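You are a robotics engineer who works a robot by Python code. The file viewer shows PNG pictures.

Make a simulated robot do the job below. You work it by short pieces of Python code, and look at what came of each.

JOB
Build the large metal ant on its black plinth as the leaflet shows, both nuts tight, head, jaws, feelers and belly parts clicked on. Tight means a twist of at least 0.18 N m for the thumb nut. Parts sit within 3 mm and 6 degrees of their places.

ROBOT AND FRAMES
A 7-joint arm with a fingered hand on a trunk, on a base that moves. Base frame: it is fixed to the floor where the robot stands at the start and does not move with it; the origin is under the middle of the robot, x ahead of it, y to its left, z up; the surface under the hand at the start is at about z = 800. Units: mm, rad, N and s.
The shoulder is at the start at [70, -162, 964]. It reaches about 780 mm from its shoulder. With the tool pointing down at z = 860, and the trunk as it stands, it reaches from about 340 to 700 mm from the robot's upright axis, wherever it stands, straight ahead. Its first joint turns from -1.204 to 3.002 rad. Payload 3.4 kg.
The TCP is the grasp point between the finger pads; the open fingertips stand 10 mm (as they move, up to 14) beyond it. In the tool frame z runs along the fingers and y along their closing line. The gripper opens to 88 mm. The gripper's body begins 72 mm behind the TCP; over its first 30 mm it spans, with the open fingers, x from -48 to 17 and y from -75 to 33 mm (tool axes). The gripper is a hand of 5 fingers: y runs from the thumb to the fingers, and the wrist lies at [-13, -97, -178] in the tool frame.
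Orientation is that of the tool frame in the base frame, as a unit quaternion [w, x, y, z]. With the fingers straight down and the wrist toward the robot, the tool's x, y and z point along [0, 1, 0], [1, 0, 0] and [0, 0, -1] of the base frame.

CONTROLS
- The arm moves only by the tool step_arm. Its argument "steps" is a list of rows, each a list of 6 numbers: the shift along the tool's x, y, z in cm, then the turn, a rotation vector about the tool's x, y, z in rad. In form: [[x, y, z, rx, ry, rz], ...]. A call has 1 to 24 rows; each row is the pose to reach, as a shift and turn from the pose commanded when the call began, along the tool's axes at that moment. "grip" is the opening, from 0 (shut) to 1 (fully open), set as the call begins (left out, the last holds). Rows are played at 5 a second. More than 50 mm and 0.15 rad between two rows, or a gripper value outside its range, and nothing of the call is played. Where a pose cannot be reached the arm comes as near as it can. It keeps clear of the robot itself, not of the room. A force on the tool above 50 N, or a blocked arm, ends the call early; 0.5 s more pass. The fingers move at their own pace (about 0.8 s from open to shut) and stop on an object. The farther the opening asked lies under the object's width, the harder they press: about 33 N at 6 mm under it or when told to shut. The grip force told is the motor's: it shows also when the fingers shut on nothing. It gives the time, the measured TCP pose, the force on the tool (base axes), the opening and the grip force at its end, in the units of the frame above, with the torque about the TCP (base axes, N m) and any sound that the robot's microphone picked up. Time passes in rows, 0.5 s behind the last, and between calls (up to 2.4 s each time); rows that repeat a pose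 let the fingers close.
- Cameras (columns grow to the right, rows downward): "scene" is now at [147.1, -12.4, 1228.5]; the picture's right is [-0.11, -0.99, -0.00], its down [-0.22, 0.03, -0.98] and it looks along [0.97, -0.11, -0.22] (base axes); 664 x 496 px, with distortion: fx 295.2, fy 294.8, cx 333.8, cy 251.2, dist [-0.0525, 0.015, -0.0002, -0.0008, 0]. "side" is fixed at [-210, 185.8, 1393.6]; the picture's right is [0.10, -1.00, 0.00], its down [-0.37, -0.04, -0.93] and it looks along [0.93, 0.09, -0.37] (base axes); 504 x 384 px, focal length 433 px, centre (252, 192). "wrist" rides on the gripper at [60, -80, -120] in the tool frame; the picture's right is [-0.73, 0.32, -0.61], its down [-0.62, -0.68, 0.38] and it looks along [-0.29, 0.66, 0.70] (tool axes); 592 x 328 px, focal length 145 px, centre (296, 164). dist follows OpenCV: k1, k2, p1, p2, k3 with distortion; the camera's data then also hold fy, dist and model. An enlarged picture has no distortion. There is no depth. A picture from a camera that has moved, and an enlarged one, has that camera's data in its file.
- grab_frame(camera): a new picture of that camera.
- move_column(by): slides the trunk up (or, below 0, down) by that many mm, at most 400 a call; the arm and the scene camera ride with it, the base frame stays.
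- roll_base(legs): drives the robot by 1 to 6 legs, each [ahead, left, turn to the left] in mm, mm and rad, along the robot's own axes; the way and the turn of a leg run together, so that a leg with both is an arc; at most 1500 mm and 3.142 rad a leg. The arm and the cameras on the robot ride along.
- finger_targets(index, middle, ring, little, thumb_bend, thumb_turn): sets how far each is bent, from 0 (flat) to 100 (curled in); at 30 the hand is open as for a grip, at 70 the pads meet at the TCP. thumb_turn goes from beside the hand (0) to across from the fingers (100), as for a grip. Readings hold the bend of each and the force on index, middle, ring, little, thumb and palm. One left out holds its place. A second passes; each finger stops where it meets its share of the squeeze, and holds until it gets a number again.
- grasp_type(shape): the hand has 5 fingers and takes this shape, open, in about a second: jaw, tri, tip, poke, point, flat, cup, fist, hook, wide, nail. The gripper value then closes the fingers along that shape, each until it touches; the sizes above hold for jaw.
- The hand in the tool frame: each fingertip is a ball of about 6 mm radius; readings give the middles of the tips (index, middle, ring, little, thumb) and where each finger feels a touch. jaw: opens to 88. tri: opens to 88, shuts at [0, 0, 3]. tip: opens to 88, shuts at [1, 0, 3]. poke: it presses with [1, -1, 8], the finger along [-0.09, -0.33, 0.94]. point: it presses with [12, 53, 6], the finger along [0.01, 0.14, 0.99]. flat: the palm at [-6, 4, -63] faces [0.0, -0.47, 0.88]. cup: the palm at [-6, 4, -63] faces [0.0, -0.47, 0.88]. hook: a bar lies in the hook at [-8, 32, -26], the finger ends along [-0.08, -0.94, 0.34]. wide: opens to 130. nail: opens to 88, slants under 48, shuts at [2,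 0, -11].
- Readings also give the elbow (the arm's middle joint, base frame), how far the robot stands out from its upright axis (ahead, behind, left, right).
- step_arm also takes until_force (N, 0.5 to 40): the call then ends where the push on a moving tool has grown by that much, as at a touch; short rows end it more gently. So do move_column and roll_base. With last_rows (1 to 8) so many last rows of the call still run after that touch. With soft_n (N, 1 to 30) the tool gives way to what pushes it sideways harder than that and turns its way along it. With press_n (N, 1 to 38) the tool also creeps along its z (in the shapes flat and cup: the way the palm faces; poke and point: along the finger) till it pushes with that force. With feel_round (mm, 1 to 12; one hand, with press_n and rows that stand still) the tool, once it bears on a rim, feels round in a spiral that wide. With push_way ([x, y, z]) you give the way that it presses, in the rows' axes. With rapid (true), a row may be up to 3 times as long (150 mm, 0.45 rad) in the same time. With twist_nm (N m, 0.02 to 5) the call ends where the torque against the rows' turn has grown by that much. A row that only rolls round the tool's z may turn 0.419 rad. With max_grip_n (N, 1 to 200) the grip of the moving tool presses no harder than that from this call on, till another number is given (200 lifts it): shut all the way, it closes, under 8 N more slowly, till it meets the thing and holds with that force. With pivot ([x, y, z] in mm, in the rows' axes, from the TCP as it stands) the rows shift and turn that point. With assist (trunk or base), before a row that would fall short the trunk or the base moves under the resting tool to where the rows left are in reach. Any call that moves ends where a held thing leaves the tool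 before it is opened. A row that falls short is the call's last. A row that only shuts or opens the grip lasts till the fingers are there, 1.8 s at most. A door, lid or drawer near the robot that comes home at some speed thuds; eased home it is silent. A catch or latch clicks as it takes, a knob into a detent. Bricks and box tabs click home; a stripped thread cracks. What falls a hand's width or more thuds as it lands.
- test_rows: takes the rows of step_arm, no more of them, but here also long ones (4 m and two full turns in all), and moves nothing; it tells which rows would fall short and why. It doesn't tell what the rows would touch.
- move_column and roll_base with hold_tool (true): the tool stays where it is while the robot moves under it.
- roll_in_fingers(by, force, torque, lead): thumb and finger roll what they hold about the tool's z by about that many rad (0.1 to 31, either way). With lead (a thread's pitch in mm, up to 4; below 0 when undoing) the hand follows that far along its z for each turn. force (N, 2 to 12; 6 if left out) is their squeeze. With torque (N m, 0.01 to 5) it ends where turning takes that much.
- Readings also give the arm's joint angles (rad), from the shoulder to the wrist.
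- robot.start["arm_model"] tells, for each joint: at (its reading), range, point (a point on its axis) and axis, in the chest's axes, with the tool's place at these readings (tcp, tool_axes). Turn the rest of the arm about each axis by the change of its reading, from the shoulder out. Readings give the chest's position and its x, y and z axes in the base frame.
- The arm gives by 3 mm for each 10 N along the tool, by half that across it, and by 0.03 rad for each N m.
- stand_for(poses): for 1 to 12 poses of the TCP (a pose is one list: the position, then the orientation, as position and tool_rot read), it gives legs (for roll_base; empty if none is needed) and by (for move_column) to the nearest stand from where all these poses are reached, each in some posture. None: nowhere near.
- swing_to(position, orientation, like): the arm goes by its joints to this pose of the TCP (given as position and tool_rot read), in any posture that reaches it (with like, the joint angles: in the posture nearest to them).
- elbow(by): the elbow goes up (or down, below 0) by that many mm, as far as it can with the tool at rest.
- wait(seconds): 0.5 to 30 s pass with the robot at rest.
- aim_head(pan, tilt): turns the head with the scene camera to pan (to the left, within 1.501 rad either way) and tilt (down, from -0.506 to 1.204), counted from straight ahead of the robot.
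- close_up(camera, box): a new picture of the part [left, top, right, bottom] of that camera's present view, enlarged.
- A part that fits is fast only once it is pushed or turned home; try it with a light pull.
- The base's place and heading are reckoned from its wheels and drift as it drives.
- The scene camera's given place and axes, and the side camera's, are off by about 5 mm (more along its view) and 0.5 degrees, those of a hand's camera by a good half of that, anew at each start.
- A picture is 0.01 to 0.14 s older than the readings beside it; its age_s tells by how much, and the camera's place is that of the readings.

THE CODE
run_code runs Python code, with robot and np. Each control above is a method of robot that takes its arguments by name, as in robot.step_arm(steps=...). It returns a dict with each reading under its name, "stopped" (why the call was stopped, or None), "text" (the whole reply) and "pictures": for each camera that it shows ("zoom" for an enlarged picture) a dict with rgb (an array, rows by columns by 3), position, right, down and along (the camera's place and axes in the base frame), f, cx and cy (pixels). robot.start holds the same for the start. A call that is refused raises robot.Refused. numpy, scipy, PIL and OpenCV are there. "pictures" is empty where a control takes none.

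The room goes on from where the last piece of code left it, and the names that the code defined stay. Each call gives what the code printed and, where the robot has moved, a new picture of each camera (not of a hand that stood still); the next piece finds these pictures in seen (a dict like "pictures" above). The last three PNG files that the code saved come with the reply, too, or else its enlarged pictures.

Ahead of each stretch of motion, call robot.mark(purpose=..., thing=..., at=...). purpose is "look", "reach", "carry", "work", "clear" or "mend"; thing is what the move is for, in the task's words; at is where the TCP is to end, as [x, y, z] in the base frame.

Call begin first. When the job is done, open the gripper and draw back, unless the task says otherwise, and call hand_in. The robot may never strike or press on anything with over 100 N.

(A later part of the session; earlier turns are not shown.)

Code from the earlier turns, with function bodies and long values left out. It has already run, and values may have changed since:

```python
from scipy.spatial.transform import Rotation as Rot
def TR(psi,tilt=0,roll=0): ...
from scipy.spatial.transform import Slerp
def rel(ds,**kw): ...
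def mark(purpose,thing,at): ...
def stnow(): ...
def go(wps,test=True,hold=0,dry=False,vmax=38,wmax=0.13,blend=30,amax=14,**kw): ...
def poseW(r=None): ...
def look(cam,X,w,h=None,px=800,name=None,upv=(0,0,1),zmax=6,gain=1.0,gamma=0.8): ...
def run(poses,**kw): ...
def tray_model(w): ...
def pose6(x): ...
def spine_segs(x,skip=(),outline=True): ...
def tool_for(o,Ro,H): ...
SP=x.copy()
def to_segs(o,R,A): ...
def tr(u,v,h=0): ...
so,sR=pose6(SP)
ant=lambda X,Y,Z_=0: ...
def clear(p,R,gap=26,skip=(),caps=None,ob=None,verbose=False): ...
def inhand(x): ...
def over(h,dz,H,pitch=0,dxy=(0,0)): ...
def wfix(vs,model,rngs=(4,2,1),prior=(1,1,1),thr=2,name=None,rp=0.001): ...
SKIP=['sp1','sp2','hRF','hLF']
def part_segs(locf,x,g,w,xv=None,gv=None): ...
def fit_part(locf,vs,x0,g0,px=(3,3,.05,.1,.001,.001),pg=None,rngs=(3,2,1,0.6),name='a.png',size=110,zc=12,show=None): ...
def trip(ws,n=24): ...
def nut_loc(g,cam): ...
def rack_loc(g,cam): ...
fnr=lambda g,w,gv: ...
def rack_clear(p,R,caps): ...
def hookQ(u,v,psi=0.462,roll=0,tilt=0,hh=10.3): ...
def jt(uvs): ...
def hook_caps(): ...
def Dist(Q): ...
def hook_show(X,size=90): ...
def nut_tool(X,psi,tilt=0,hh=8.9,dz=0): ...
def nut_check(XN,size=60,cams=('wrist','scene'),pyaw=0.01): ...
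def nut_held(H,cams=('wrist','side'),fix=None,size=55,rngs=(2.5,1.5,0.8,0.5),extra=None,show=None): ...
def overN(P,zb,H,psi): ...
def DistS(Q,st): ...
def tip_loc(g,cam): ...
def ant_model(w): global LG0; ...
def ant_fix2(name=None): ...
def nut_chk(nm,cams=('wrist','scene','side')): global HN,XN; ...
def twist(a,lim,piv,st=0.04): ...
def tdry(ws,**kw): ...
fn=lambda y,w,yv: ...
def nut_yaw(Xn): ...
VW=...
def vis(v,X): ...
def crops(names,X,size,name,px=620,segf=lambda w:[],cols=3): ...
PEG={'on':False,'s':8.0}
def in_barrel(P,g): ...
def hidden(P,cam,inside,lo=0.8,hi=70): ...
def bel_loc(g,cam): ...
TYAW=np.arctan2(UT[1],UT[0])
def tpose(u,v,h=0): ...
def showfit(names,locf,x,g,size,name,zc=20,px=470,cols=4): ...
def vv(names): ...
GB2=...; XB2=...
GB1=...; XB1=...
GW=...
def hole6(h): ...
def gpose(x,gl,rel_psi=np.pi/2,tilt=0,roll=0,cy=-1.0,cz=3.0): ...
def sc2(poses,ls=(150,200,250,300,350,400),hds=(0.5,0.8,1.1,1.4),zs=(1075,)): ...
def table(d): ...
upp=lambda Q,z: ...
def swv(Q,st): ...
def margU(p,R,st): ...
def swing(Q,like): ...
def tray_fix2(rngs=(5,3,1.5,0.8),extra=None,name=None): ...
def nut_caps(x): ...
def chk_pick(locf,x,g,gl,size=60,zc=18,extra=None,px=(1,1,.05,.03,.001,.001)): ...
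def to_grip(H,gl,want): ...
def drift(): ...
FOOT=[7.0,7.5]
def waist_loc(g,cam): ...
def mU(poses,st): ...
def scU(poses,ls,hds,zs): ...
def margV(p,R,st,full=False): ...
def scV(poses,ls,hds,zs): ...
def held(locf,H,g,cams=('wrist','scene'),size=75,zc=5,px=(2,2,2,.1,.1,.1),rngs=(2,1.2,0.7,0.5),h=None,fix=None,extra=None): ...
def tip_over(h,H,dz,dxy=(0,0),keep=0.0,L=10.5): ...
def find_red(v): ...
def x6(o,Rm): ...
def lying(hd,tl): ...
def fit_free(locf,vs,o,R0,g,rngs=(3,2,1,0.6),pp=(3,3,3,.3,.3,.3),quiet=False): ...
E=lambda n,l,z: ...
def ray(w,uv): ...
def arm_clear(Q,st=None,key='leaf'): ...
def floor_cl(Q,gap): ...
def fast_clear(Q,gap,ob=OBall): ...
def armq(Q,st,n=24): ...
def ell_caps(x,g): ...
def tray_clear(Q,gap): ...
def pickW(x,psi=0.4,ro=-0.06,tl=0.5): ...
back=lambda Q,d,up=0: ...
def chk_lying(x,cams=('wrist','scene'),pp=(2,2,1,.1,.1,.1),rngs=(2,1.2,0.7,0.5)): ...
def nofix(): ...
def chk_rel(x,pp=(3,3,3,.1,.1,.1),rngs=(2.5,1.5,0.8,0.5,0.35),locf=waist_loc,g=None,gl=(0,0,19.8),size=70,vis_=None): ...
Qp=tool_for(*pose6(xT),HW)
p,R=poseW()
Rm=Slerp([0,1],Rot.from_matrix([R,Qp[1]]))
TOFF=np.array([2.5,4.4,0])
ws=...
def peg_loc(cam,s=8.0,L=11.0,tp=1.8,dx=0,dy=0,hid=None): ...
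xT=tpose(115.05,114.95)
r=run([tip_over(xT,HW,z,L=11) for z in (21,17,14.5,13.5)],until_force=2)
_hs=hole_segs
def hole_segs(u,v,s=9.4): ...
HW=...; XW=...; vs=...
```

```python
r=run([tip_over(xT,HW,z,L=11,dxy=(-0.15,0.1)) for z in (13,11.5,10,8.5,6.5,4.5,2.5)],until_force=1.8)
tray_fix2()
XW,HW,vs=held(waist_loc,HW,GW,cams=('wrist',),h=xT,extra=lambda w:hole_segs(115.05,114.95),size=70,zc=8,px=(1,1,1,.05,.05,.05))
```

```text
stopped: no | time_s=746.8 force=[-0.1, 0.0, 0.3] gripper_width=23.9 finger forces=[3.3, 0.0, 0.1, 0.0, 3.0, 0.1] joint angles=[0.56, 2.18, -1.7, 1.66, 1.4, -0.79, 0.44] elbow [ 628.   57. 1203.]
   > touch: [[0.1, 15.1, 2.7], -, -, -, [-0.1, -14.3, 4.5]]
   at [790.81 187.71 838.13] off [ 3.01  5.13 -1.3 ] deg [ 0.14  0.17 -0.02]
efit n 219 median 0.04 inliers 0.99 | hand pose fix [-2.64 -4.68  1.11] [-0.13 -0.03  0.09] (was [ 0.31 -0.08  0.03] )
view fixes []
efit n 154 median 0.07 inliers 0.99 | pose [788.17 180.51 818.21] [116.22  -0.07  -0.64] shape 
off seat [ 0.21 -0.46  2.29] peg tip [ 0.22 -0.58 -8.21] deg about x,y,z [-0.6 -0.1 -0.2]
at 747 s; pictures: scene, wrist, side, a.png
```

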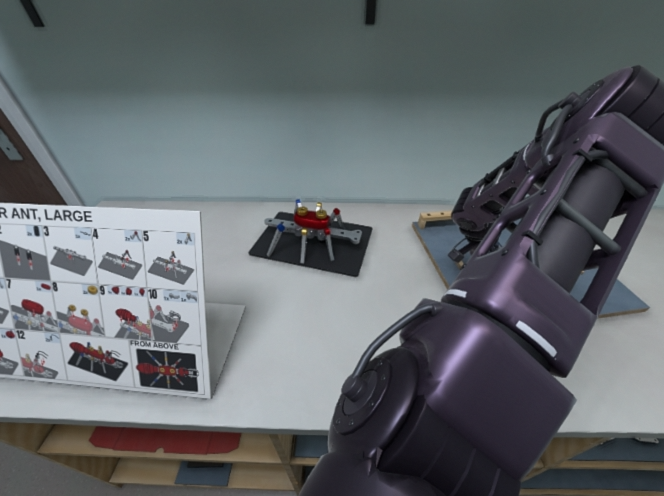

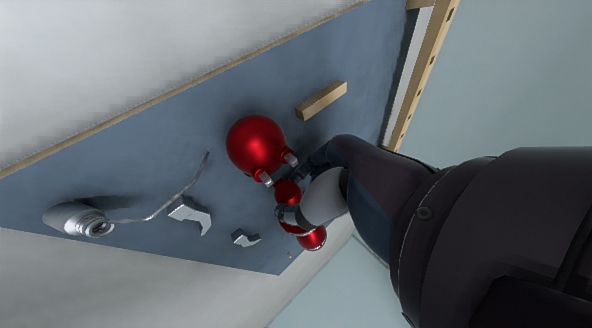

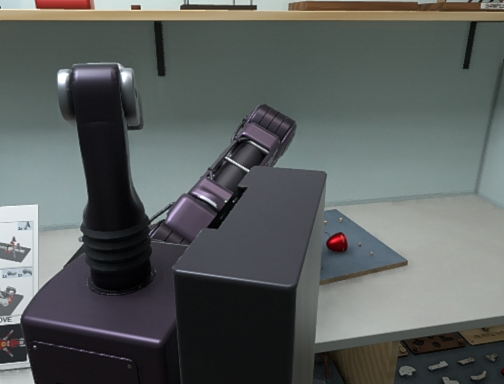

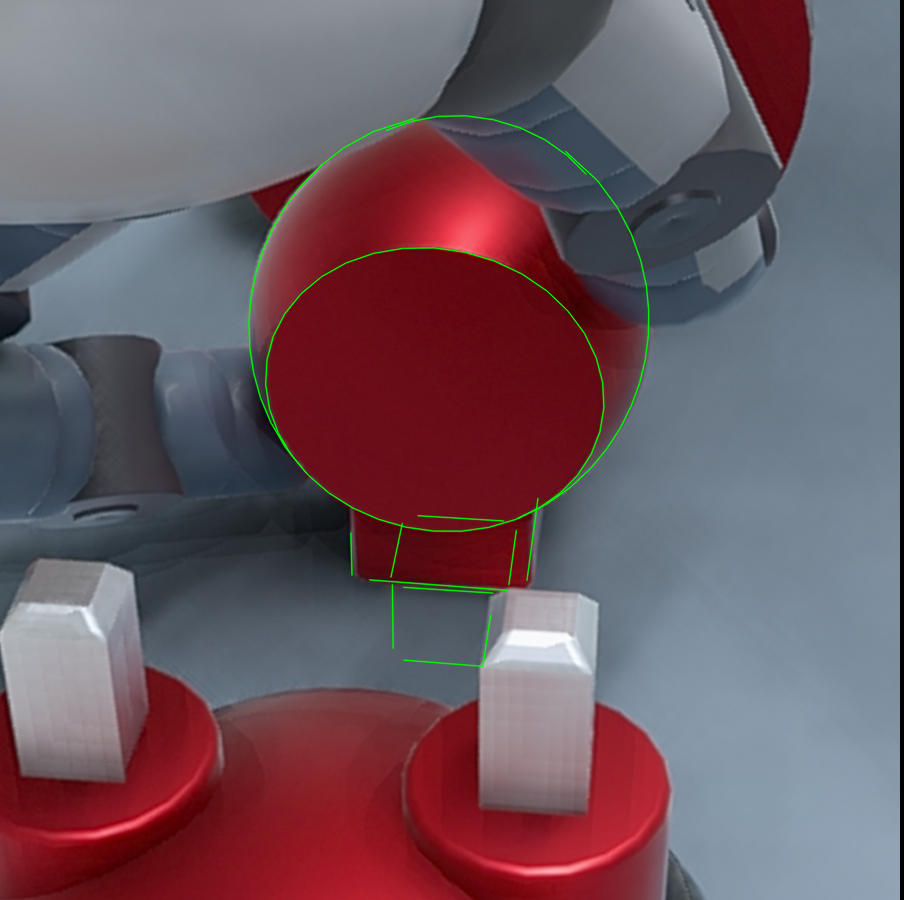

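```python
XW=tpose(115.05,115.0);Cw=XW[:3]+[0,0,19.8]
mark('reach','waist (belly part)',Cw+[0,0,3])
r=rel([[0,0,0]]*2,grip=37/88)
tray_fix2();p,R=poseW();Rt=TR(TYAW+np.pi/2,-0.17);S_=Slerp([0,1],Rot.from_matrix([R,Rt]));c0=R.T@(Cw-p);print(c0,r['fingertips'])
ps=[]
for f in (0.05,0.16,0.3,0.45,0.6,0.74,0.86,0.95,1):
    Rf=S_(f).as_matrix();cc=c0*(1-f)+np.array([-0.3,-0.2,2.6])*f+np.array([0,0,4*np.sin(np.pi*f)]);ps.append((Cw-Rf@cc,Rf))
print([round(tray_clear(q,46),1) for q in ps],trip(ps))
if 'every row' in trip(ps):
    r=run(ps);PEG['on']=False
    XW,H=chk_pick(waist_loc,XW,GW,[0,0,19.8],px=(1,1,.05,.05,.02,.02))
```

```text
stopped: no | time_s=748.0 force=[0.4, -0.6, 0.1] gripper_width=36.8 finger forces=[0.1, 0.0, 0.0, 0.0, 0.1, 0.1] joint angles=[0.56, 2.19, -1.7, 1.66, 1.4, -0.79, 0.44] elbow [ 630.   59. 1201.]
   > mean force: [-0.27, 0.3, 0.25]
   at [790.44 187.43 838.41]
efit n 217 median 0.04 inliers 0.98 | hand pose fix [-2.69 -4.64  1.16] [-0.12 -0.04  0.09] (was [ 0.32 -0.04  0.01] )
[0.54 1.72 4.28] [[0.8, 24.9, 4.8], [-7.3, -2.6, -39.9], [-20.9, -6.4, -47.4], [-30.7, -7.3, -52.5], [0.1, -24.9, 2.5]]
[2.9, 4.8, 7.2, 9.5, 11.1, 12.1, 12.4, 12.5, 11.3] every row is in reach
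stopped: no | time_s=750.3 force=[0.8, 1.2, 0.3] gripper_width=35.8 finger forces=[0.0, 0.1, 0.0, 0.0, 0.1, 0.0] joint angles=[1.1, 2.56, -1.99, 1.7, 1.7, -0.23, 0.06] elbow [ 499.  -31. 1176.]
   at [790.38 184.71 838.12] off [ 2.64  3.82 -0.11] deg [0.2  0.01 0.24]
efit n 159 median 0.06 inliers 0.96 | hand pose fix [-2.75 -4.41  0.64] [-0.01 -0.07  0.04] (was [-0.43 -0.26  0.42] )
efit n 187 median 0.10 inliers 0.97 | pose [788.21 180.05 815.99] [-63.45  -0.52   0.7 ] shape 
in tool [ 3.4 -0.2 22.1] tips [[1.1, 23.7, 4.3], [-7.3, -2.6, -39.9], [0.1, -24.9, 2.5]]
grip point in tool [ 0.2 -0.4  2.6] [115.27 115.24   0.07]
at 750 s; pictures: scene, wrist, side, a.png
```

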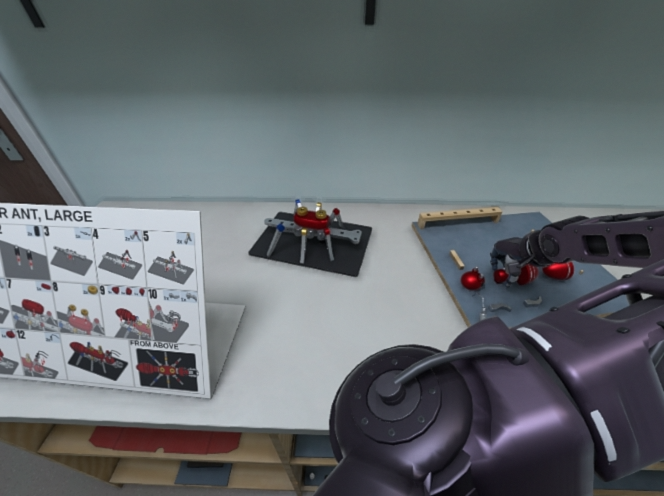

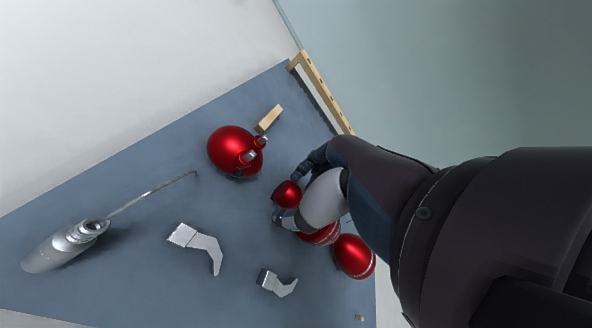

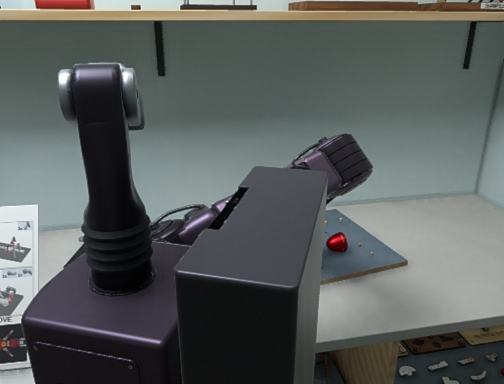

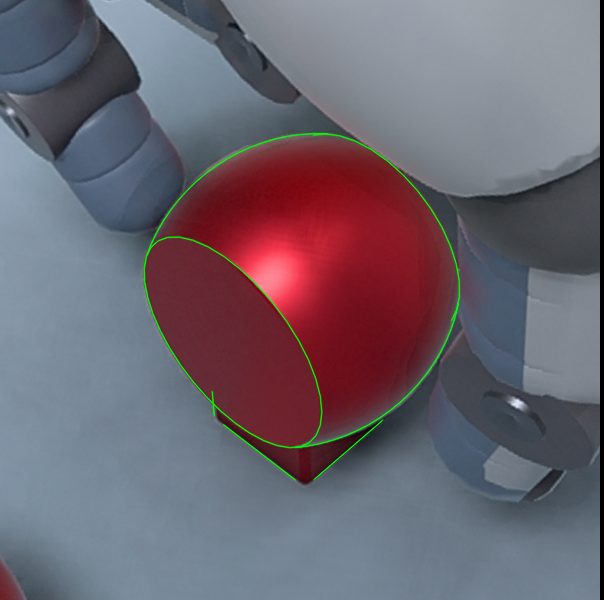

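```python
r=rel([[0,0,0]]*3,grip=0,max_grip_n=5)
if min(r['finger forces'][0],r['finger forces'][4])<2.5: r=rel([[0,0,0]]*2,grip=0,max_grip_n=5)
XW,HW=chk_pick(waist_loc,XW,GW,[0,0,19.8],px=(1,1,.3,.05,.05,.05));PEG['on']=True
p,R=poseW();dr=drift();Qh=over('hb3',22,HW,dxy=(-2,0))
ws=[(p+[0,0,24],R),(p+[0,10,75],R),(np.array([800,430,945.]),TR(0.3,-0.1,-0.1)),(Qh[0]+dr+[0,-2,60],Qh[1]),(Qh[0]+dr+[0,0,30],Qh[1]),(Qh[0]+dr,Qh[1])]
print(tdry(ws,blend=18),trip(ws+[over('hb3',0,HW)]),[clear(*over('hb3',z,HW),38,skip=('posts',),verbose=True) for z in (13,0)])
```

```text
stopped: no | time_s=751.8 force=[0.0, 0.2, -0.6] gripper_width=24.6 finger forces=[4.9, 0.0, 0.0, 0.0, 5.2, 0.0] joint angles=[1.1, 2.56, -1.99, 1.7, 1.7, -0.23, 0.06] elbow [ 502.  -33. 1175.]
   > mean force: [0.03, 0.13, -0.04]
   > touch: [[0.0, 13.4, 2.7], -, -, -, [0.4, -16.3, 3.6]]
   at [790.18 184.76 838.03]
efit n 160 median 0.06 inliers 0.97 | hand pose fix [-2.65 -4.21  0.65] [-0.03 -0.06  0.03] (was [-0.43 -0.3   0.43] )
efit n 145 median 0.07 inliers 0.94 | pose [788.19 180.28 816.75] [-64.28   0.7    3.71] shape 
in tool [ 3.1 -0.2 21.3] tips [[0.0, 16.8, 3.1], [-7.2, -2.2, -46.5], [0.9, -20.3, 1.9]]
grip point in tool [-0.4 -1.4  1.8] [115.06 115.33   0.84]
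(19, 'would fall short: row 3, 10, 11, 12, 13, 14, 15, 16, 17, 18, 19 (row 3: joint 2 at its end (1 is at the shoulder); short by 15.0 m') would fall short: row 2, 3, 4, 5, 6, 7 (row 2: joint 2, 5 at its end (1 is at the shoulder); short by 16.0 mm and 0.0 rad; another posture of the arm  [[(7.7, 'thorax'), (11.2, 'B1'), (13.2, 'B2')], [(3.8, 'B1'), (4.2, 'nutR'), (7.4, 'thorax')]]
at 752 s; pictures: scene, wrist, side, a.png
```

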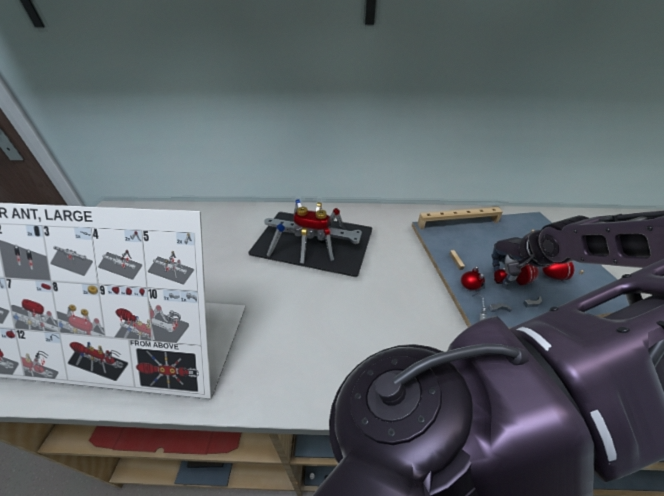

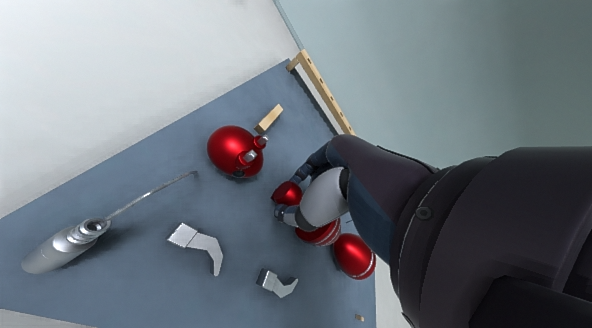

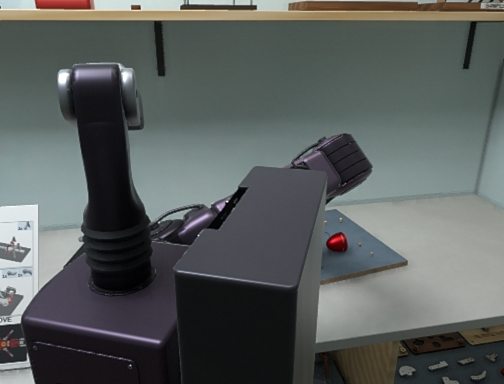

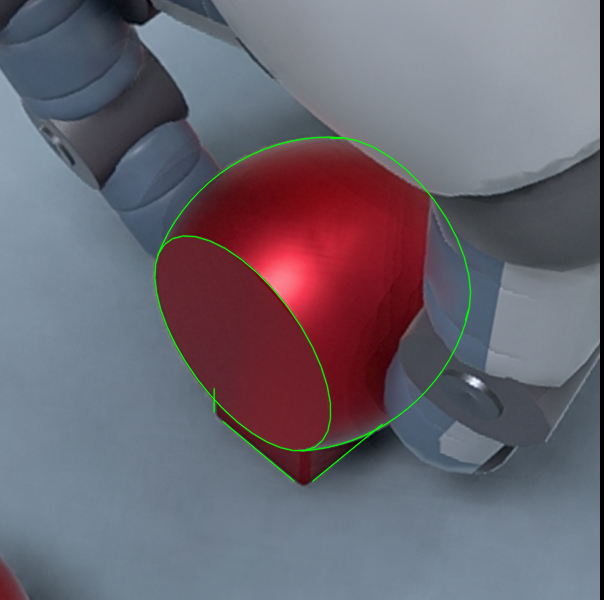

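```python
swv((p,R),stnow())
for t1 in (-0.3,-0.45):
  for r1 in (0,0.15,-0.15):
    for mid,psi,tl,ro in [((800,430,940),0.3,-0.2,0),((810,420,940),0.4,-0.3,0.1),((800,430,940),0.3,-0.1,-0.2)]:
        ws=[(p+[0,0,20],R),(p+[0,10,72],TR(0.46,t1,r1)),(np.array(mid,float),TR(psi,tl,ro)),(Qh[0]+dr+[0,-2,55],Qh[1]),(Qh[0]+dr+[0,0,30],Qh[1]),(Qh[0]+dr,Qh[1])]
        print(t1,r1,mid,psi,tl,ro,tdry(ws,blend=15))
```

```text
m 0.08 [-1.07  0.43  1.64  1.68  1.1  -1.21 -0.22] [455. -30. 949.] 425
   m 0.08 [-0.94  0.44  1.71  1.68  1.02 -1.33 -0.3 ] [466. -14. 922.] 425
   m 0.16 [-0.89  1.94 -1.74  1.68 -1.07 -1.25 -2.24] [ 715.  180. 1133.] 425
   m 0.29 [-0.58  1.97 -1.9   1.68 -1.16 -1.13 -2.3 ] [ 704.  164. 1161.] 425
   m 0.42 [-0.31  2.02 -2.01  1.68 -1.23 -1.   -2.36] [ 690.  146. 1184.] 425
   m 0.47 [-0.08  2.07 -2.09  1.68 -1.31 -0.87 -2.41] [ 672.  125. 1203.] 425
   m 0.43 [ 0.12  2.14 -2.14  1.68 -1.38 -0.73 -2.46] [ 652.  103. 1218.] 425
   m 0.36 [ 0.3   2.2  -2.16  1.68 -1.46 -0.59 -2.49] [ 629.   80. 1227.] 425
   m 0.30 [ 0.46  2.27 -2.16  1.68 -1.55 -0.45 -2.51] [ 606.   57. 1230.] 425
   m 0.23 [ 0.61  2.33 -2.14  1.68 -1.67 -0.31 -2.49] [ 581.   34. 1228.] 425
   m 0.17 [ 0.75  2.4  -2.12  1.68 -1.9  -0.18 -2.37] [ 557.   13. 1219.] 425
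   m 0.06 [ 0.89  2.46 -2.08  1.68 -2.8  -0.07 -1.56] [ 534.   -6. 1206.] 425
   m 0.05 [ 1.02  2.51 -2.03  1.68  2.04 -0.14 -0.22] [ 512.  -23. 1187.] 425
   m 0.00 [ 1.15  2.56 -1.98  1.68  1.73 -0.27 -0.01] [ 492.  -37. 1164.] 425
   m 0.04 [ 1.92  1.21  1.59  1.68 -0.99 -1.37 -2.16] [ 722.  192. 1103.] 425
   m 0.16 [ 2.25  1.2   1.4   1.68 -1.07 -1.25 -2.24] [ 715.  180. 1133.] 425
   m 0.29 [ 2.56  1.17  1.25  1.68 -1.16 -1.13 -2.3 ] [ 704.  164. 1161.] 425
   m 0.14 [ 2.83  1.12  1.13  1.68 -1.23 -1.   -2.36] [ 690.  146. 1184.] 425
-0.3 0 (800, 430, 940) 0.3 -0.2 0 (19, 'would fall short: row 9, 10, 11, 12, 13, 14, 15, 16, 17, 18, 19 (row 9: joint 2, 5 at its end (1 is at the shoulder); short by 21.')
-0.3 0 (810, 420, 940) 0.4 -0.3 0.1 (19, 'every row is in reach')
-0.3 0 (800, 430, 940) 0.3 -0.1 -0.2 (19, 'would fall short: row 10, 11, 12, 13, 14, 15, 16, 17, 18, 19 (row 10: joint 2, 5 at its end (1 is at the shoulder); short by 24.0 ')
-0.3 0.15 (800, 430, 940) 0.3 -0.2 0 (19, 'every row is in reach')
-0.3 0.15 (810, 420, 940) 0.4 -0.3 0.1 (19, 'every row is in reach')
-0.3 0.15 (800, 430, 940) 0.3 -0.1 -0.2 (19, 'every row is in reach')
-0.3 -0.15 (800, 430, 940) 0.3 -0.2 0 (19, 'would fall short: row 9, 10, 11, 12, 13, 14, 15, 16, 17, 18, 19 (row 9: joint 2, 5 at its end (1 is at the shoulder); short by 21.')
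-0.3 -0.15 (810, 420, 940) 0.4 -0.3 0.1 (19, 'every row is in reach')
-0.3 -0.15 (800, 430, 940) 0.3 -0.1 -0.2 (19, 'would fall short: row 10, 11, 12, 13, 14, 15, 16, 17, 18, 19 (row 10: joint 2, 5 at its end (1 is at the shoulder); short by 24.0 ')
-0.45 0 (800, 430, 940) 0.3 -0.2 0 (19, 'would fall short: row 9, 10, 11, 12, 13, 14, 15, 16, 17, 18, 19 (row 9: joint 2, 5 at its end (1 is at the shoulder); short by 20.')
-0.45 0 (810, 420, 940) 0.4 -0.3 0.1 (20, 'every row is in reach')
-0.45 0 (800, 430, 940) 0.3 -0.1 -0.2 (19, 'would fall short: row 10, 11, 12, 13, 14, 15, 16, 17, 18, 19 (row 10: joint 2, 5 at its end (1 is at the shoulder); short by 19.0 ')
-0.45 0.15 (800, 430, 940) 0.3 -0.2 0 (20, 'every row is in reach')
-0.45 0.15 (810, 420, 940) 0.4 -0.3 0.1 (20, 'every row is in reach')
-0.45 0.15 (800, 430, 940) 0.3 -0.1 -0.2 (20, 'every row is in reach')
-0.45 -0.15 (800, 430, 940) 0.3 -0.2 0 (20, 'would fall short: row 10, 11, 12, 13, 14, 15, 16, 17, 18, 19, 20 (row 10: joint 2, 5 at its end (1 is at the shoulder); short by 3')
-0.45 -0.15 (810, 420, 940) 0.4 -0.3 0.1 (20, 'every row is in reach')
-0.45 -0.15 (800, 430, 940) 0.3 -0.1 -0.2 (20, 'would fall short: row 11, 12, 13, 14, 15, 16, 17, 18, 19, 20 (row 11: joint 2, 5 at its end (1 is at the shoulder); short by 24.0 ')
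at 752 s; pictures: scene, wrist, side
```

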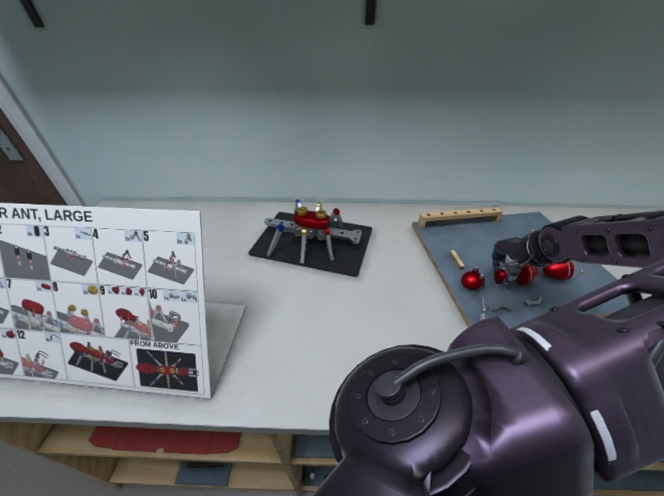

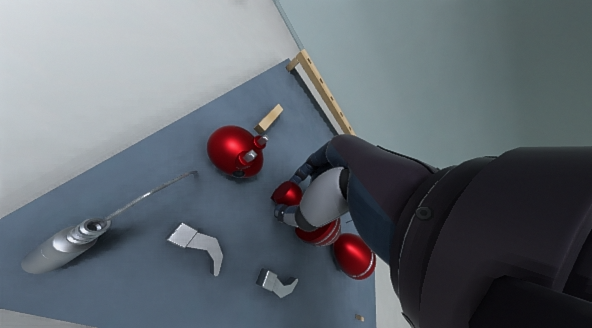

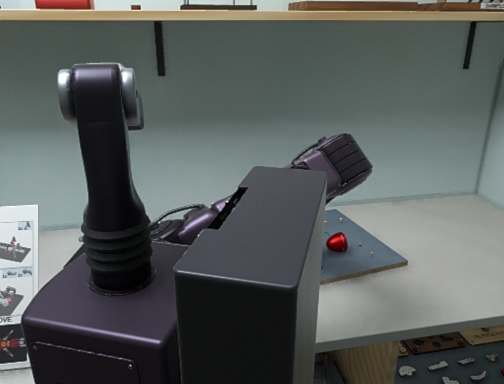

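```python
mark('carry','waist (belly part)',over('hb3',0,HW)[0])
ws=[(p+[0,0,22],R),(p+[0,10,72],TR(0.46,-0.35,0.22)),(np.array([810,420,940.]),TR(0.35,-0.3,0.15)),(Qh[0]+dr+[0,-2,58],Qh[1]),(Qh[0]+dr+[0,0,30],Qh[1]),(Qh[0]+dr,Qh[1])]
r=go(ws,blend=15,amax=11)
if not r['stopped']:
    ant_fix2(name='b.png');XW,HW,vs=held(waist_loc,HW,GW,h='hb3',px=(2,2,2,.1,.1,.1));print(HW[0]+HW[1]@[0,0,19.8],r['fingertips'])
```

```text
stopped: no | time_s=756.9 force=[0.4, 0.6, -0.7] gripper_width=24.1 finger forces=[4.8, 0.0, 0.1, 0.0, 4.8, 0.1] joint angles=[-0.89, 2.36, -0.08, 1.1, 1.94, -0.9, 1.28] elbow [ 700.  323. 1187.]
   > touch: [[0.5, 12.3, 3.2], -, -, -, [-0.2, -16.2, 3.0]]
   at [805.61 690.63 890.38] off [ 4.1   5.78 -0.18] deg [ 0.18 -0.29 -0.03]
efit n 793 median 0.19 inliers 0.84 | hand pose fix [ 0.77 -0.18 -0.85] [-0.12  0.16 -0.25] (was [ 0.09  0.6  -0.02] )
view fixes [[0.96, -1.22]]
efit n 291 median 0.10 inliers 0.95 | pose [804.77 688.94 870.  ] [-86.02  -1.27   1.88] shape 
off seat [-2.49  2.27 22.88] peg tip [-2.26  2.62 12.39] deg about x,y,z [ 1.9 -1.3  1.2]
[-0.41 -2.27 -0.02] [[0.0, 16.8, 3.1], [-6.8, -1.5, -47.7], [-20.4, -3.7, -53.6], [-31.0, -4.6, -57.2], [-0.8, -20.0, 1.6]]
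at 757 s; pictures: scene, wrist, side, b.png, a.png
```

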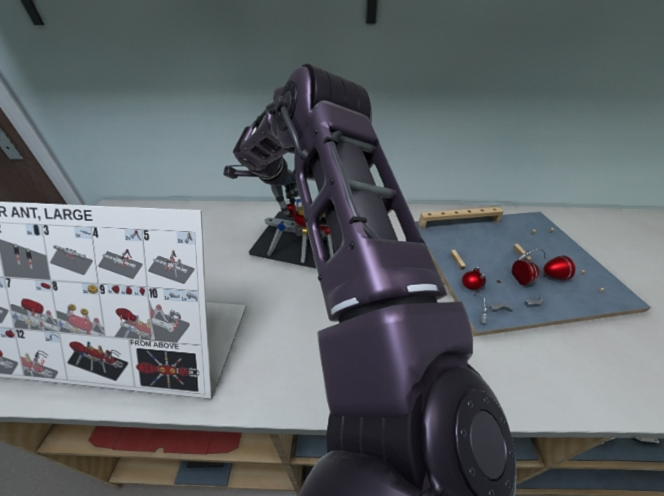

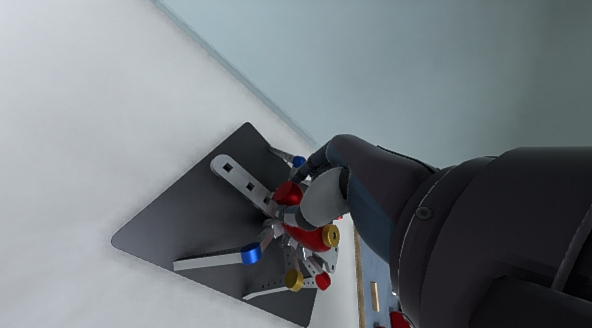

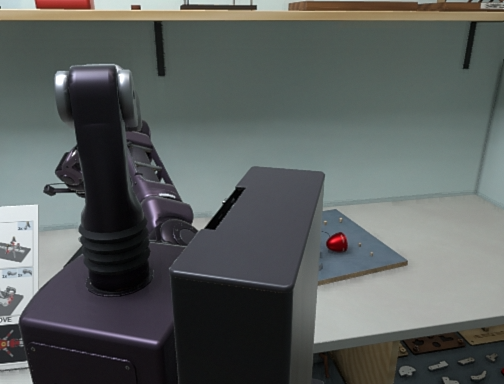

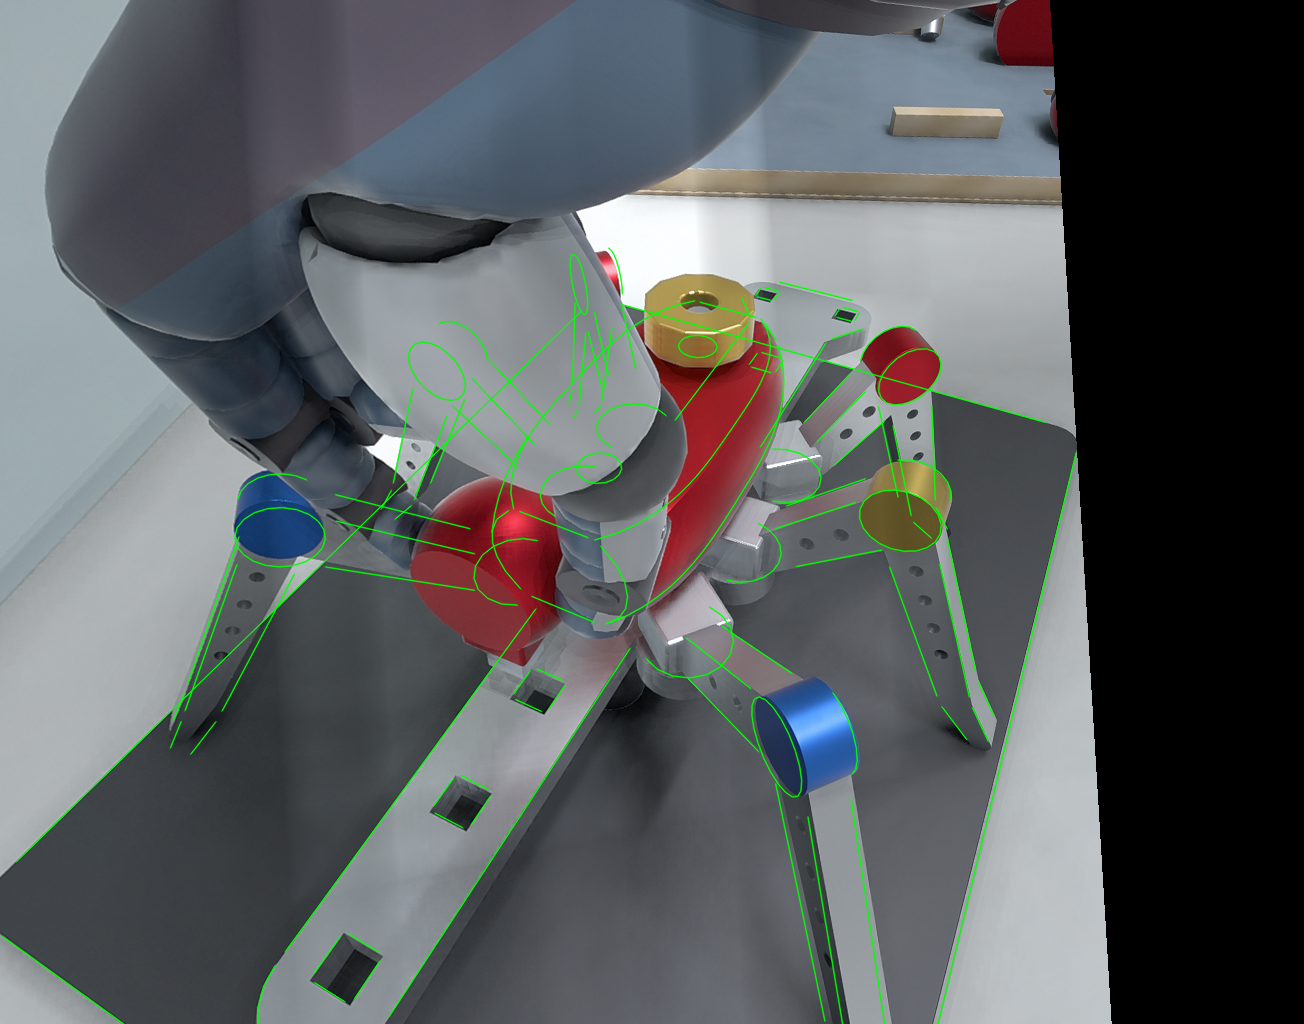

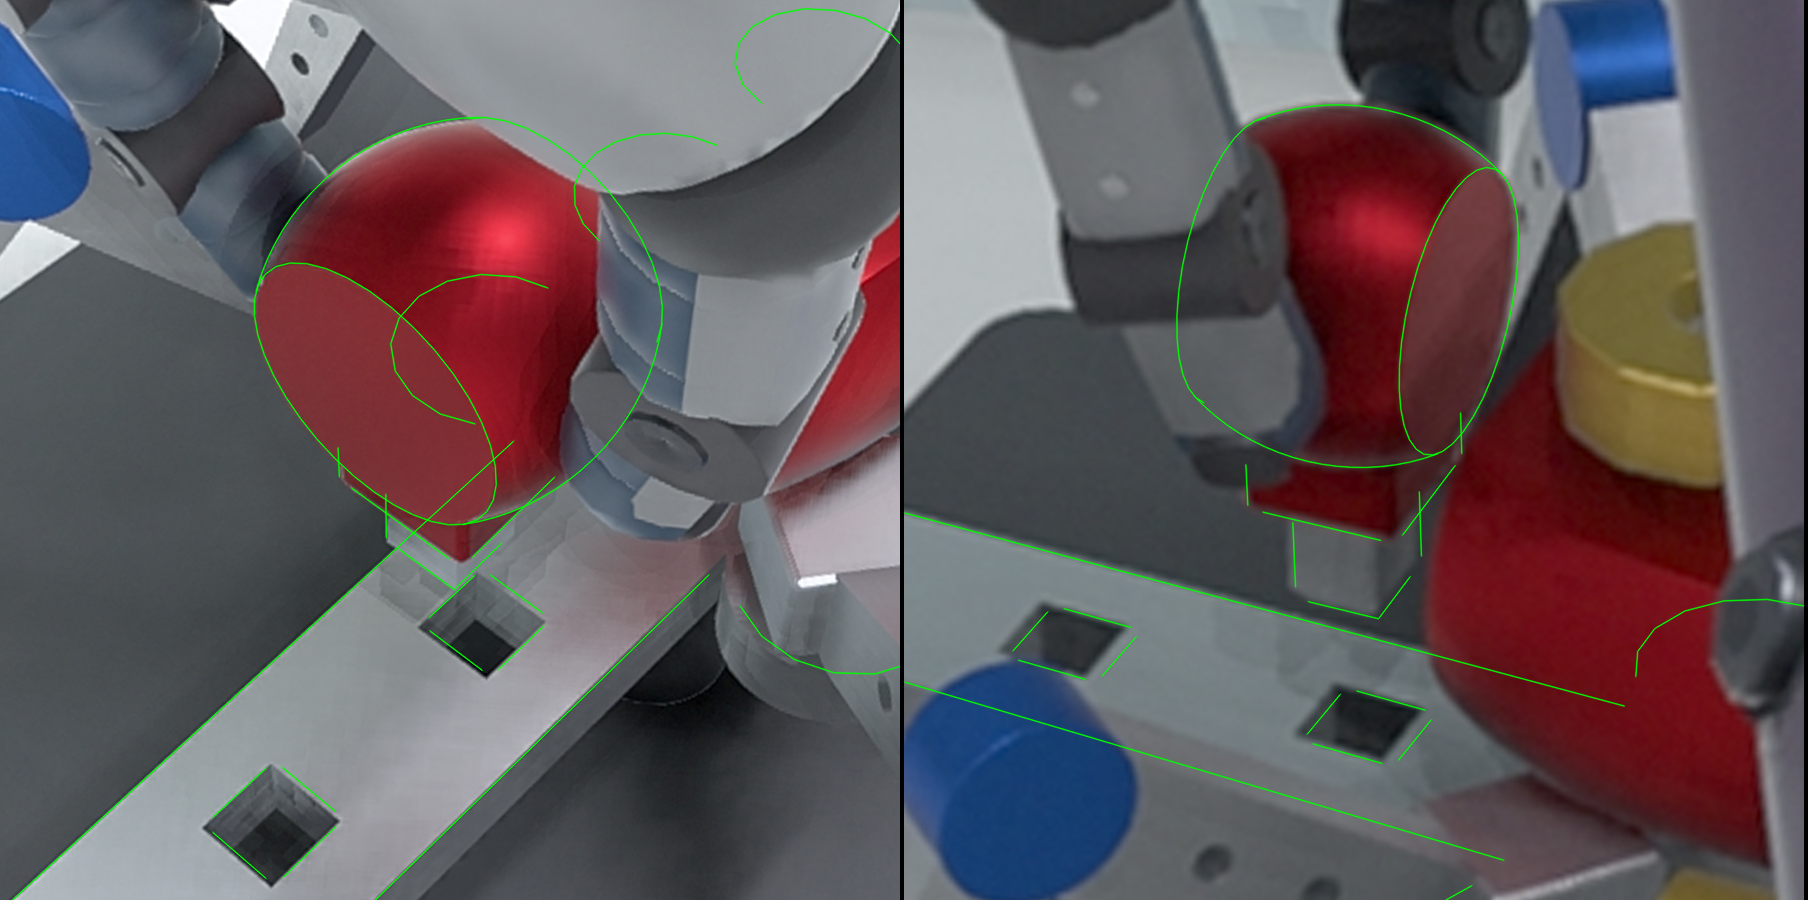

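```python
def sp_near(X0,X1):
    def f(w):
        out=[]
        for s in spine_segs(SP,skip=SKIP):
            a,b=[sR.T@(np.array(q)-so) for q in s[:2]];t=np.clip((np.array([X0,X1])-a[0])/((b[0]-a[0]) or 1e-9),0,1);t.sort()
            if X0<=(a[0]+b[0])/2<=X1 or t[1]-t[0]>0.05:
                if abs(b[0]-a[0])<1e-3: t=[0,1]
                out.append((s[0]+(s[1]-s[0])*t[0],s[0]+(s[1]-s[0])*t[1])+tuple(s[2:]))
        return out
    return f
def ant_fix3(X0,X1,name=None):
    nofix();v=look('wrist',ant((X0+X1)/2,0,0),150,130,px=1200,gamma=0.7)
    wfix([v],sp_near(X0,X1),rngs=(2.5,1.5,0.8,0.5,0.35),prior=(1.5,1.5,.5),name=name);return v
ant_fix3(-135,-50,name='b.png');XW,HW,vs=held(waist_loc,HW,GW,h='hb3',px=(2,2,2,.1,.1,.1),fix=sp_near(-135,-50));print(HW[0]+HW[1]@[0,0,19.8])
x2,_=fit_part(waist_loc,vs[:1],XW,GW,px=(2,2,2,.05,.05,.05),rngs=(0.7,0.5,.35),name=None);print(sR.T@(x2[:3]-XW[:3]))
```

```text
efit n 221 median 0.05 inliers 1.00 | hand pose fix [ 0.43 -0.53 -0.39] [ 0.06  0.   -0.19] (was [ 0.09  0.6  -0.02] )
view fixes [[0.54, -0.16]]
efit n 295 median 0.08 inliers 0.96 | pose [804.95 688.19 869.57] [-85.55  -0.94   1.51] shape 
off seat [-1.73  2.41 22.45] peg tip [-1.57  2.69 11.95] deg about x,y,z [ 1.5 -0.9  1.6]
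[-0.79 -1.62  0.89]
efit n 152 median 0.07 inliers 1.00 | pose [804.81 688.26 869.72] [-85.86  -1.03   1.49] shape 
[-0.08 -0.14  0.15]
at 757 s; pictures: b.png, a.png
```

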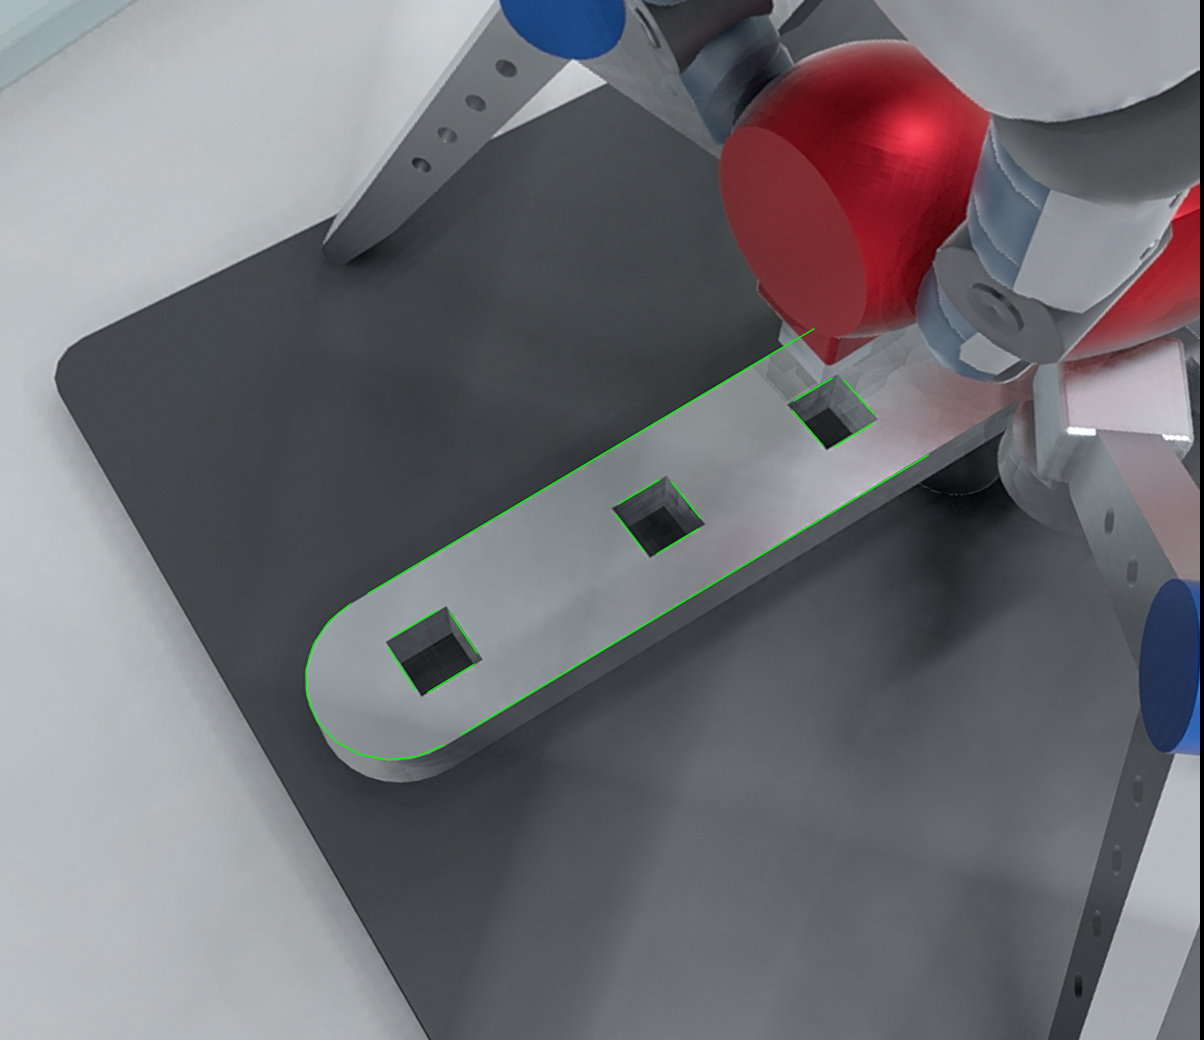

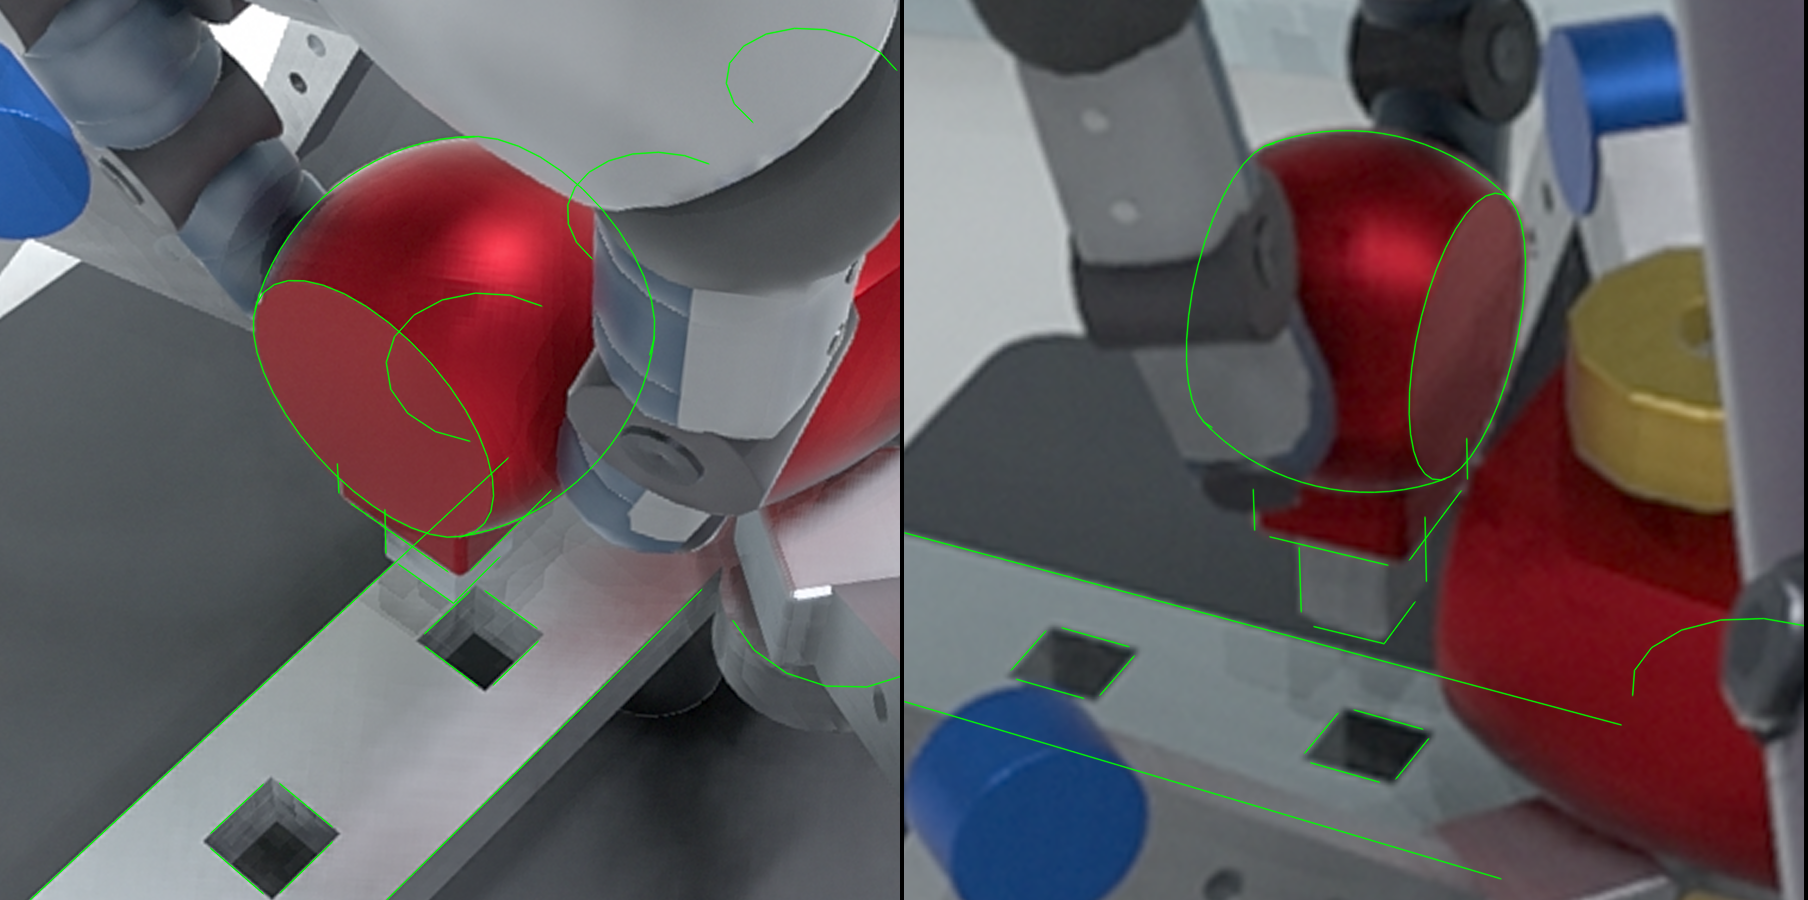

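```python
mark('work','waist: press home',over('hb3',0,HW)[0])
r=run([tip_over('hb3',HW,z,L=11,keep=k) for z,k in ((20,.6),(16,.2),(14,0),(13.5,0))],until_force=2)
ant_fix3(-135,-50);XW,HW,vs=held(waist_loc,HW,GW,h='hb3',px=(1,1,1,.05,.05,.05),fix=sp_near(-135,-50),rngs=(1.5,1,.7,.5));print(HW[0]+HW[1]@[0,0,19.8],r['fingertips'])
```

```text
stopped: no | time_s=758.1 force=[0.0, -1.4, -0.4] gripper_width=24.2 finger forces=[4.9, 0.0, 0.0, 0.0, 4.9, 0.1] joint angles=[-0.91, 2.35, -0.06, 1.09, 1.97, -0.91, 1.29] elbow [ 701.  326. 1186.]
   > touch: [[0.2, 13.0, 3.4], -, -, -, [0.1, -16.5, 2.4]]
   at [803.72 688.52 881.49] off [-0.54  1.2   0.45] deg [-0.3   0.17  0.21]
efit n 209 median 0.06 inliers 1.00 | hand pose fix [ 0.14 -0.91 -1.11] [ 0.07  0.   -0.21] (was [ 0.43  0.26 -0.71] )
view fixes [[0.45, 0.02]]
efit n 241 median 0.12 inliers 0.95 | pose [801.74 686.47 860.69] [-87.92  -0.    -0.31] shape 
off seat [-0.17 -0.88 13.57] peg tip [-0.17 -0.93  3.07] deg about x,y,z [-0.3 -0.  -0.7]
[-0.67 -1.6   0.86] [[0.0, 16.8, 3.1], [-6.8, -1.5, -47.7], [-20.4, -3.7, -53.6], [-31.0, -4.6, -57.2], [-0.1, -20.3, 2.3]]
at 758 s; pictures: scene, wrist, side, a.png
```

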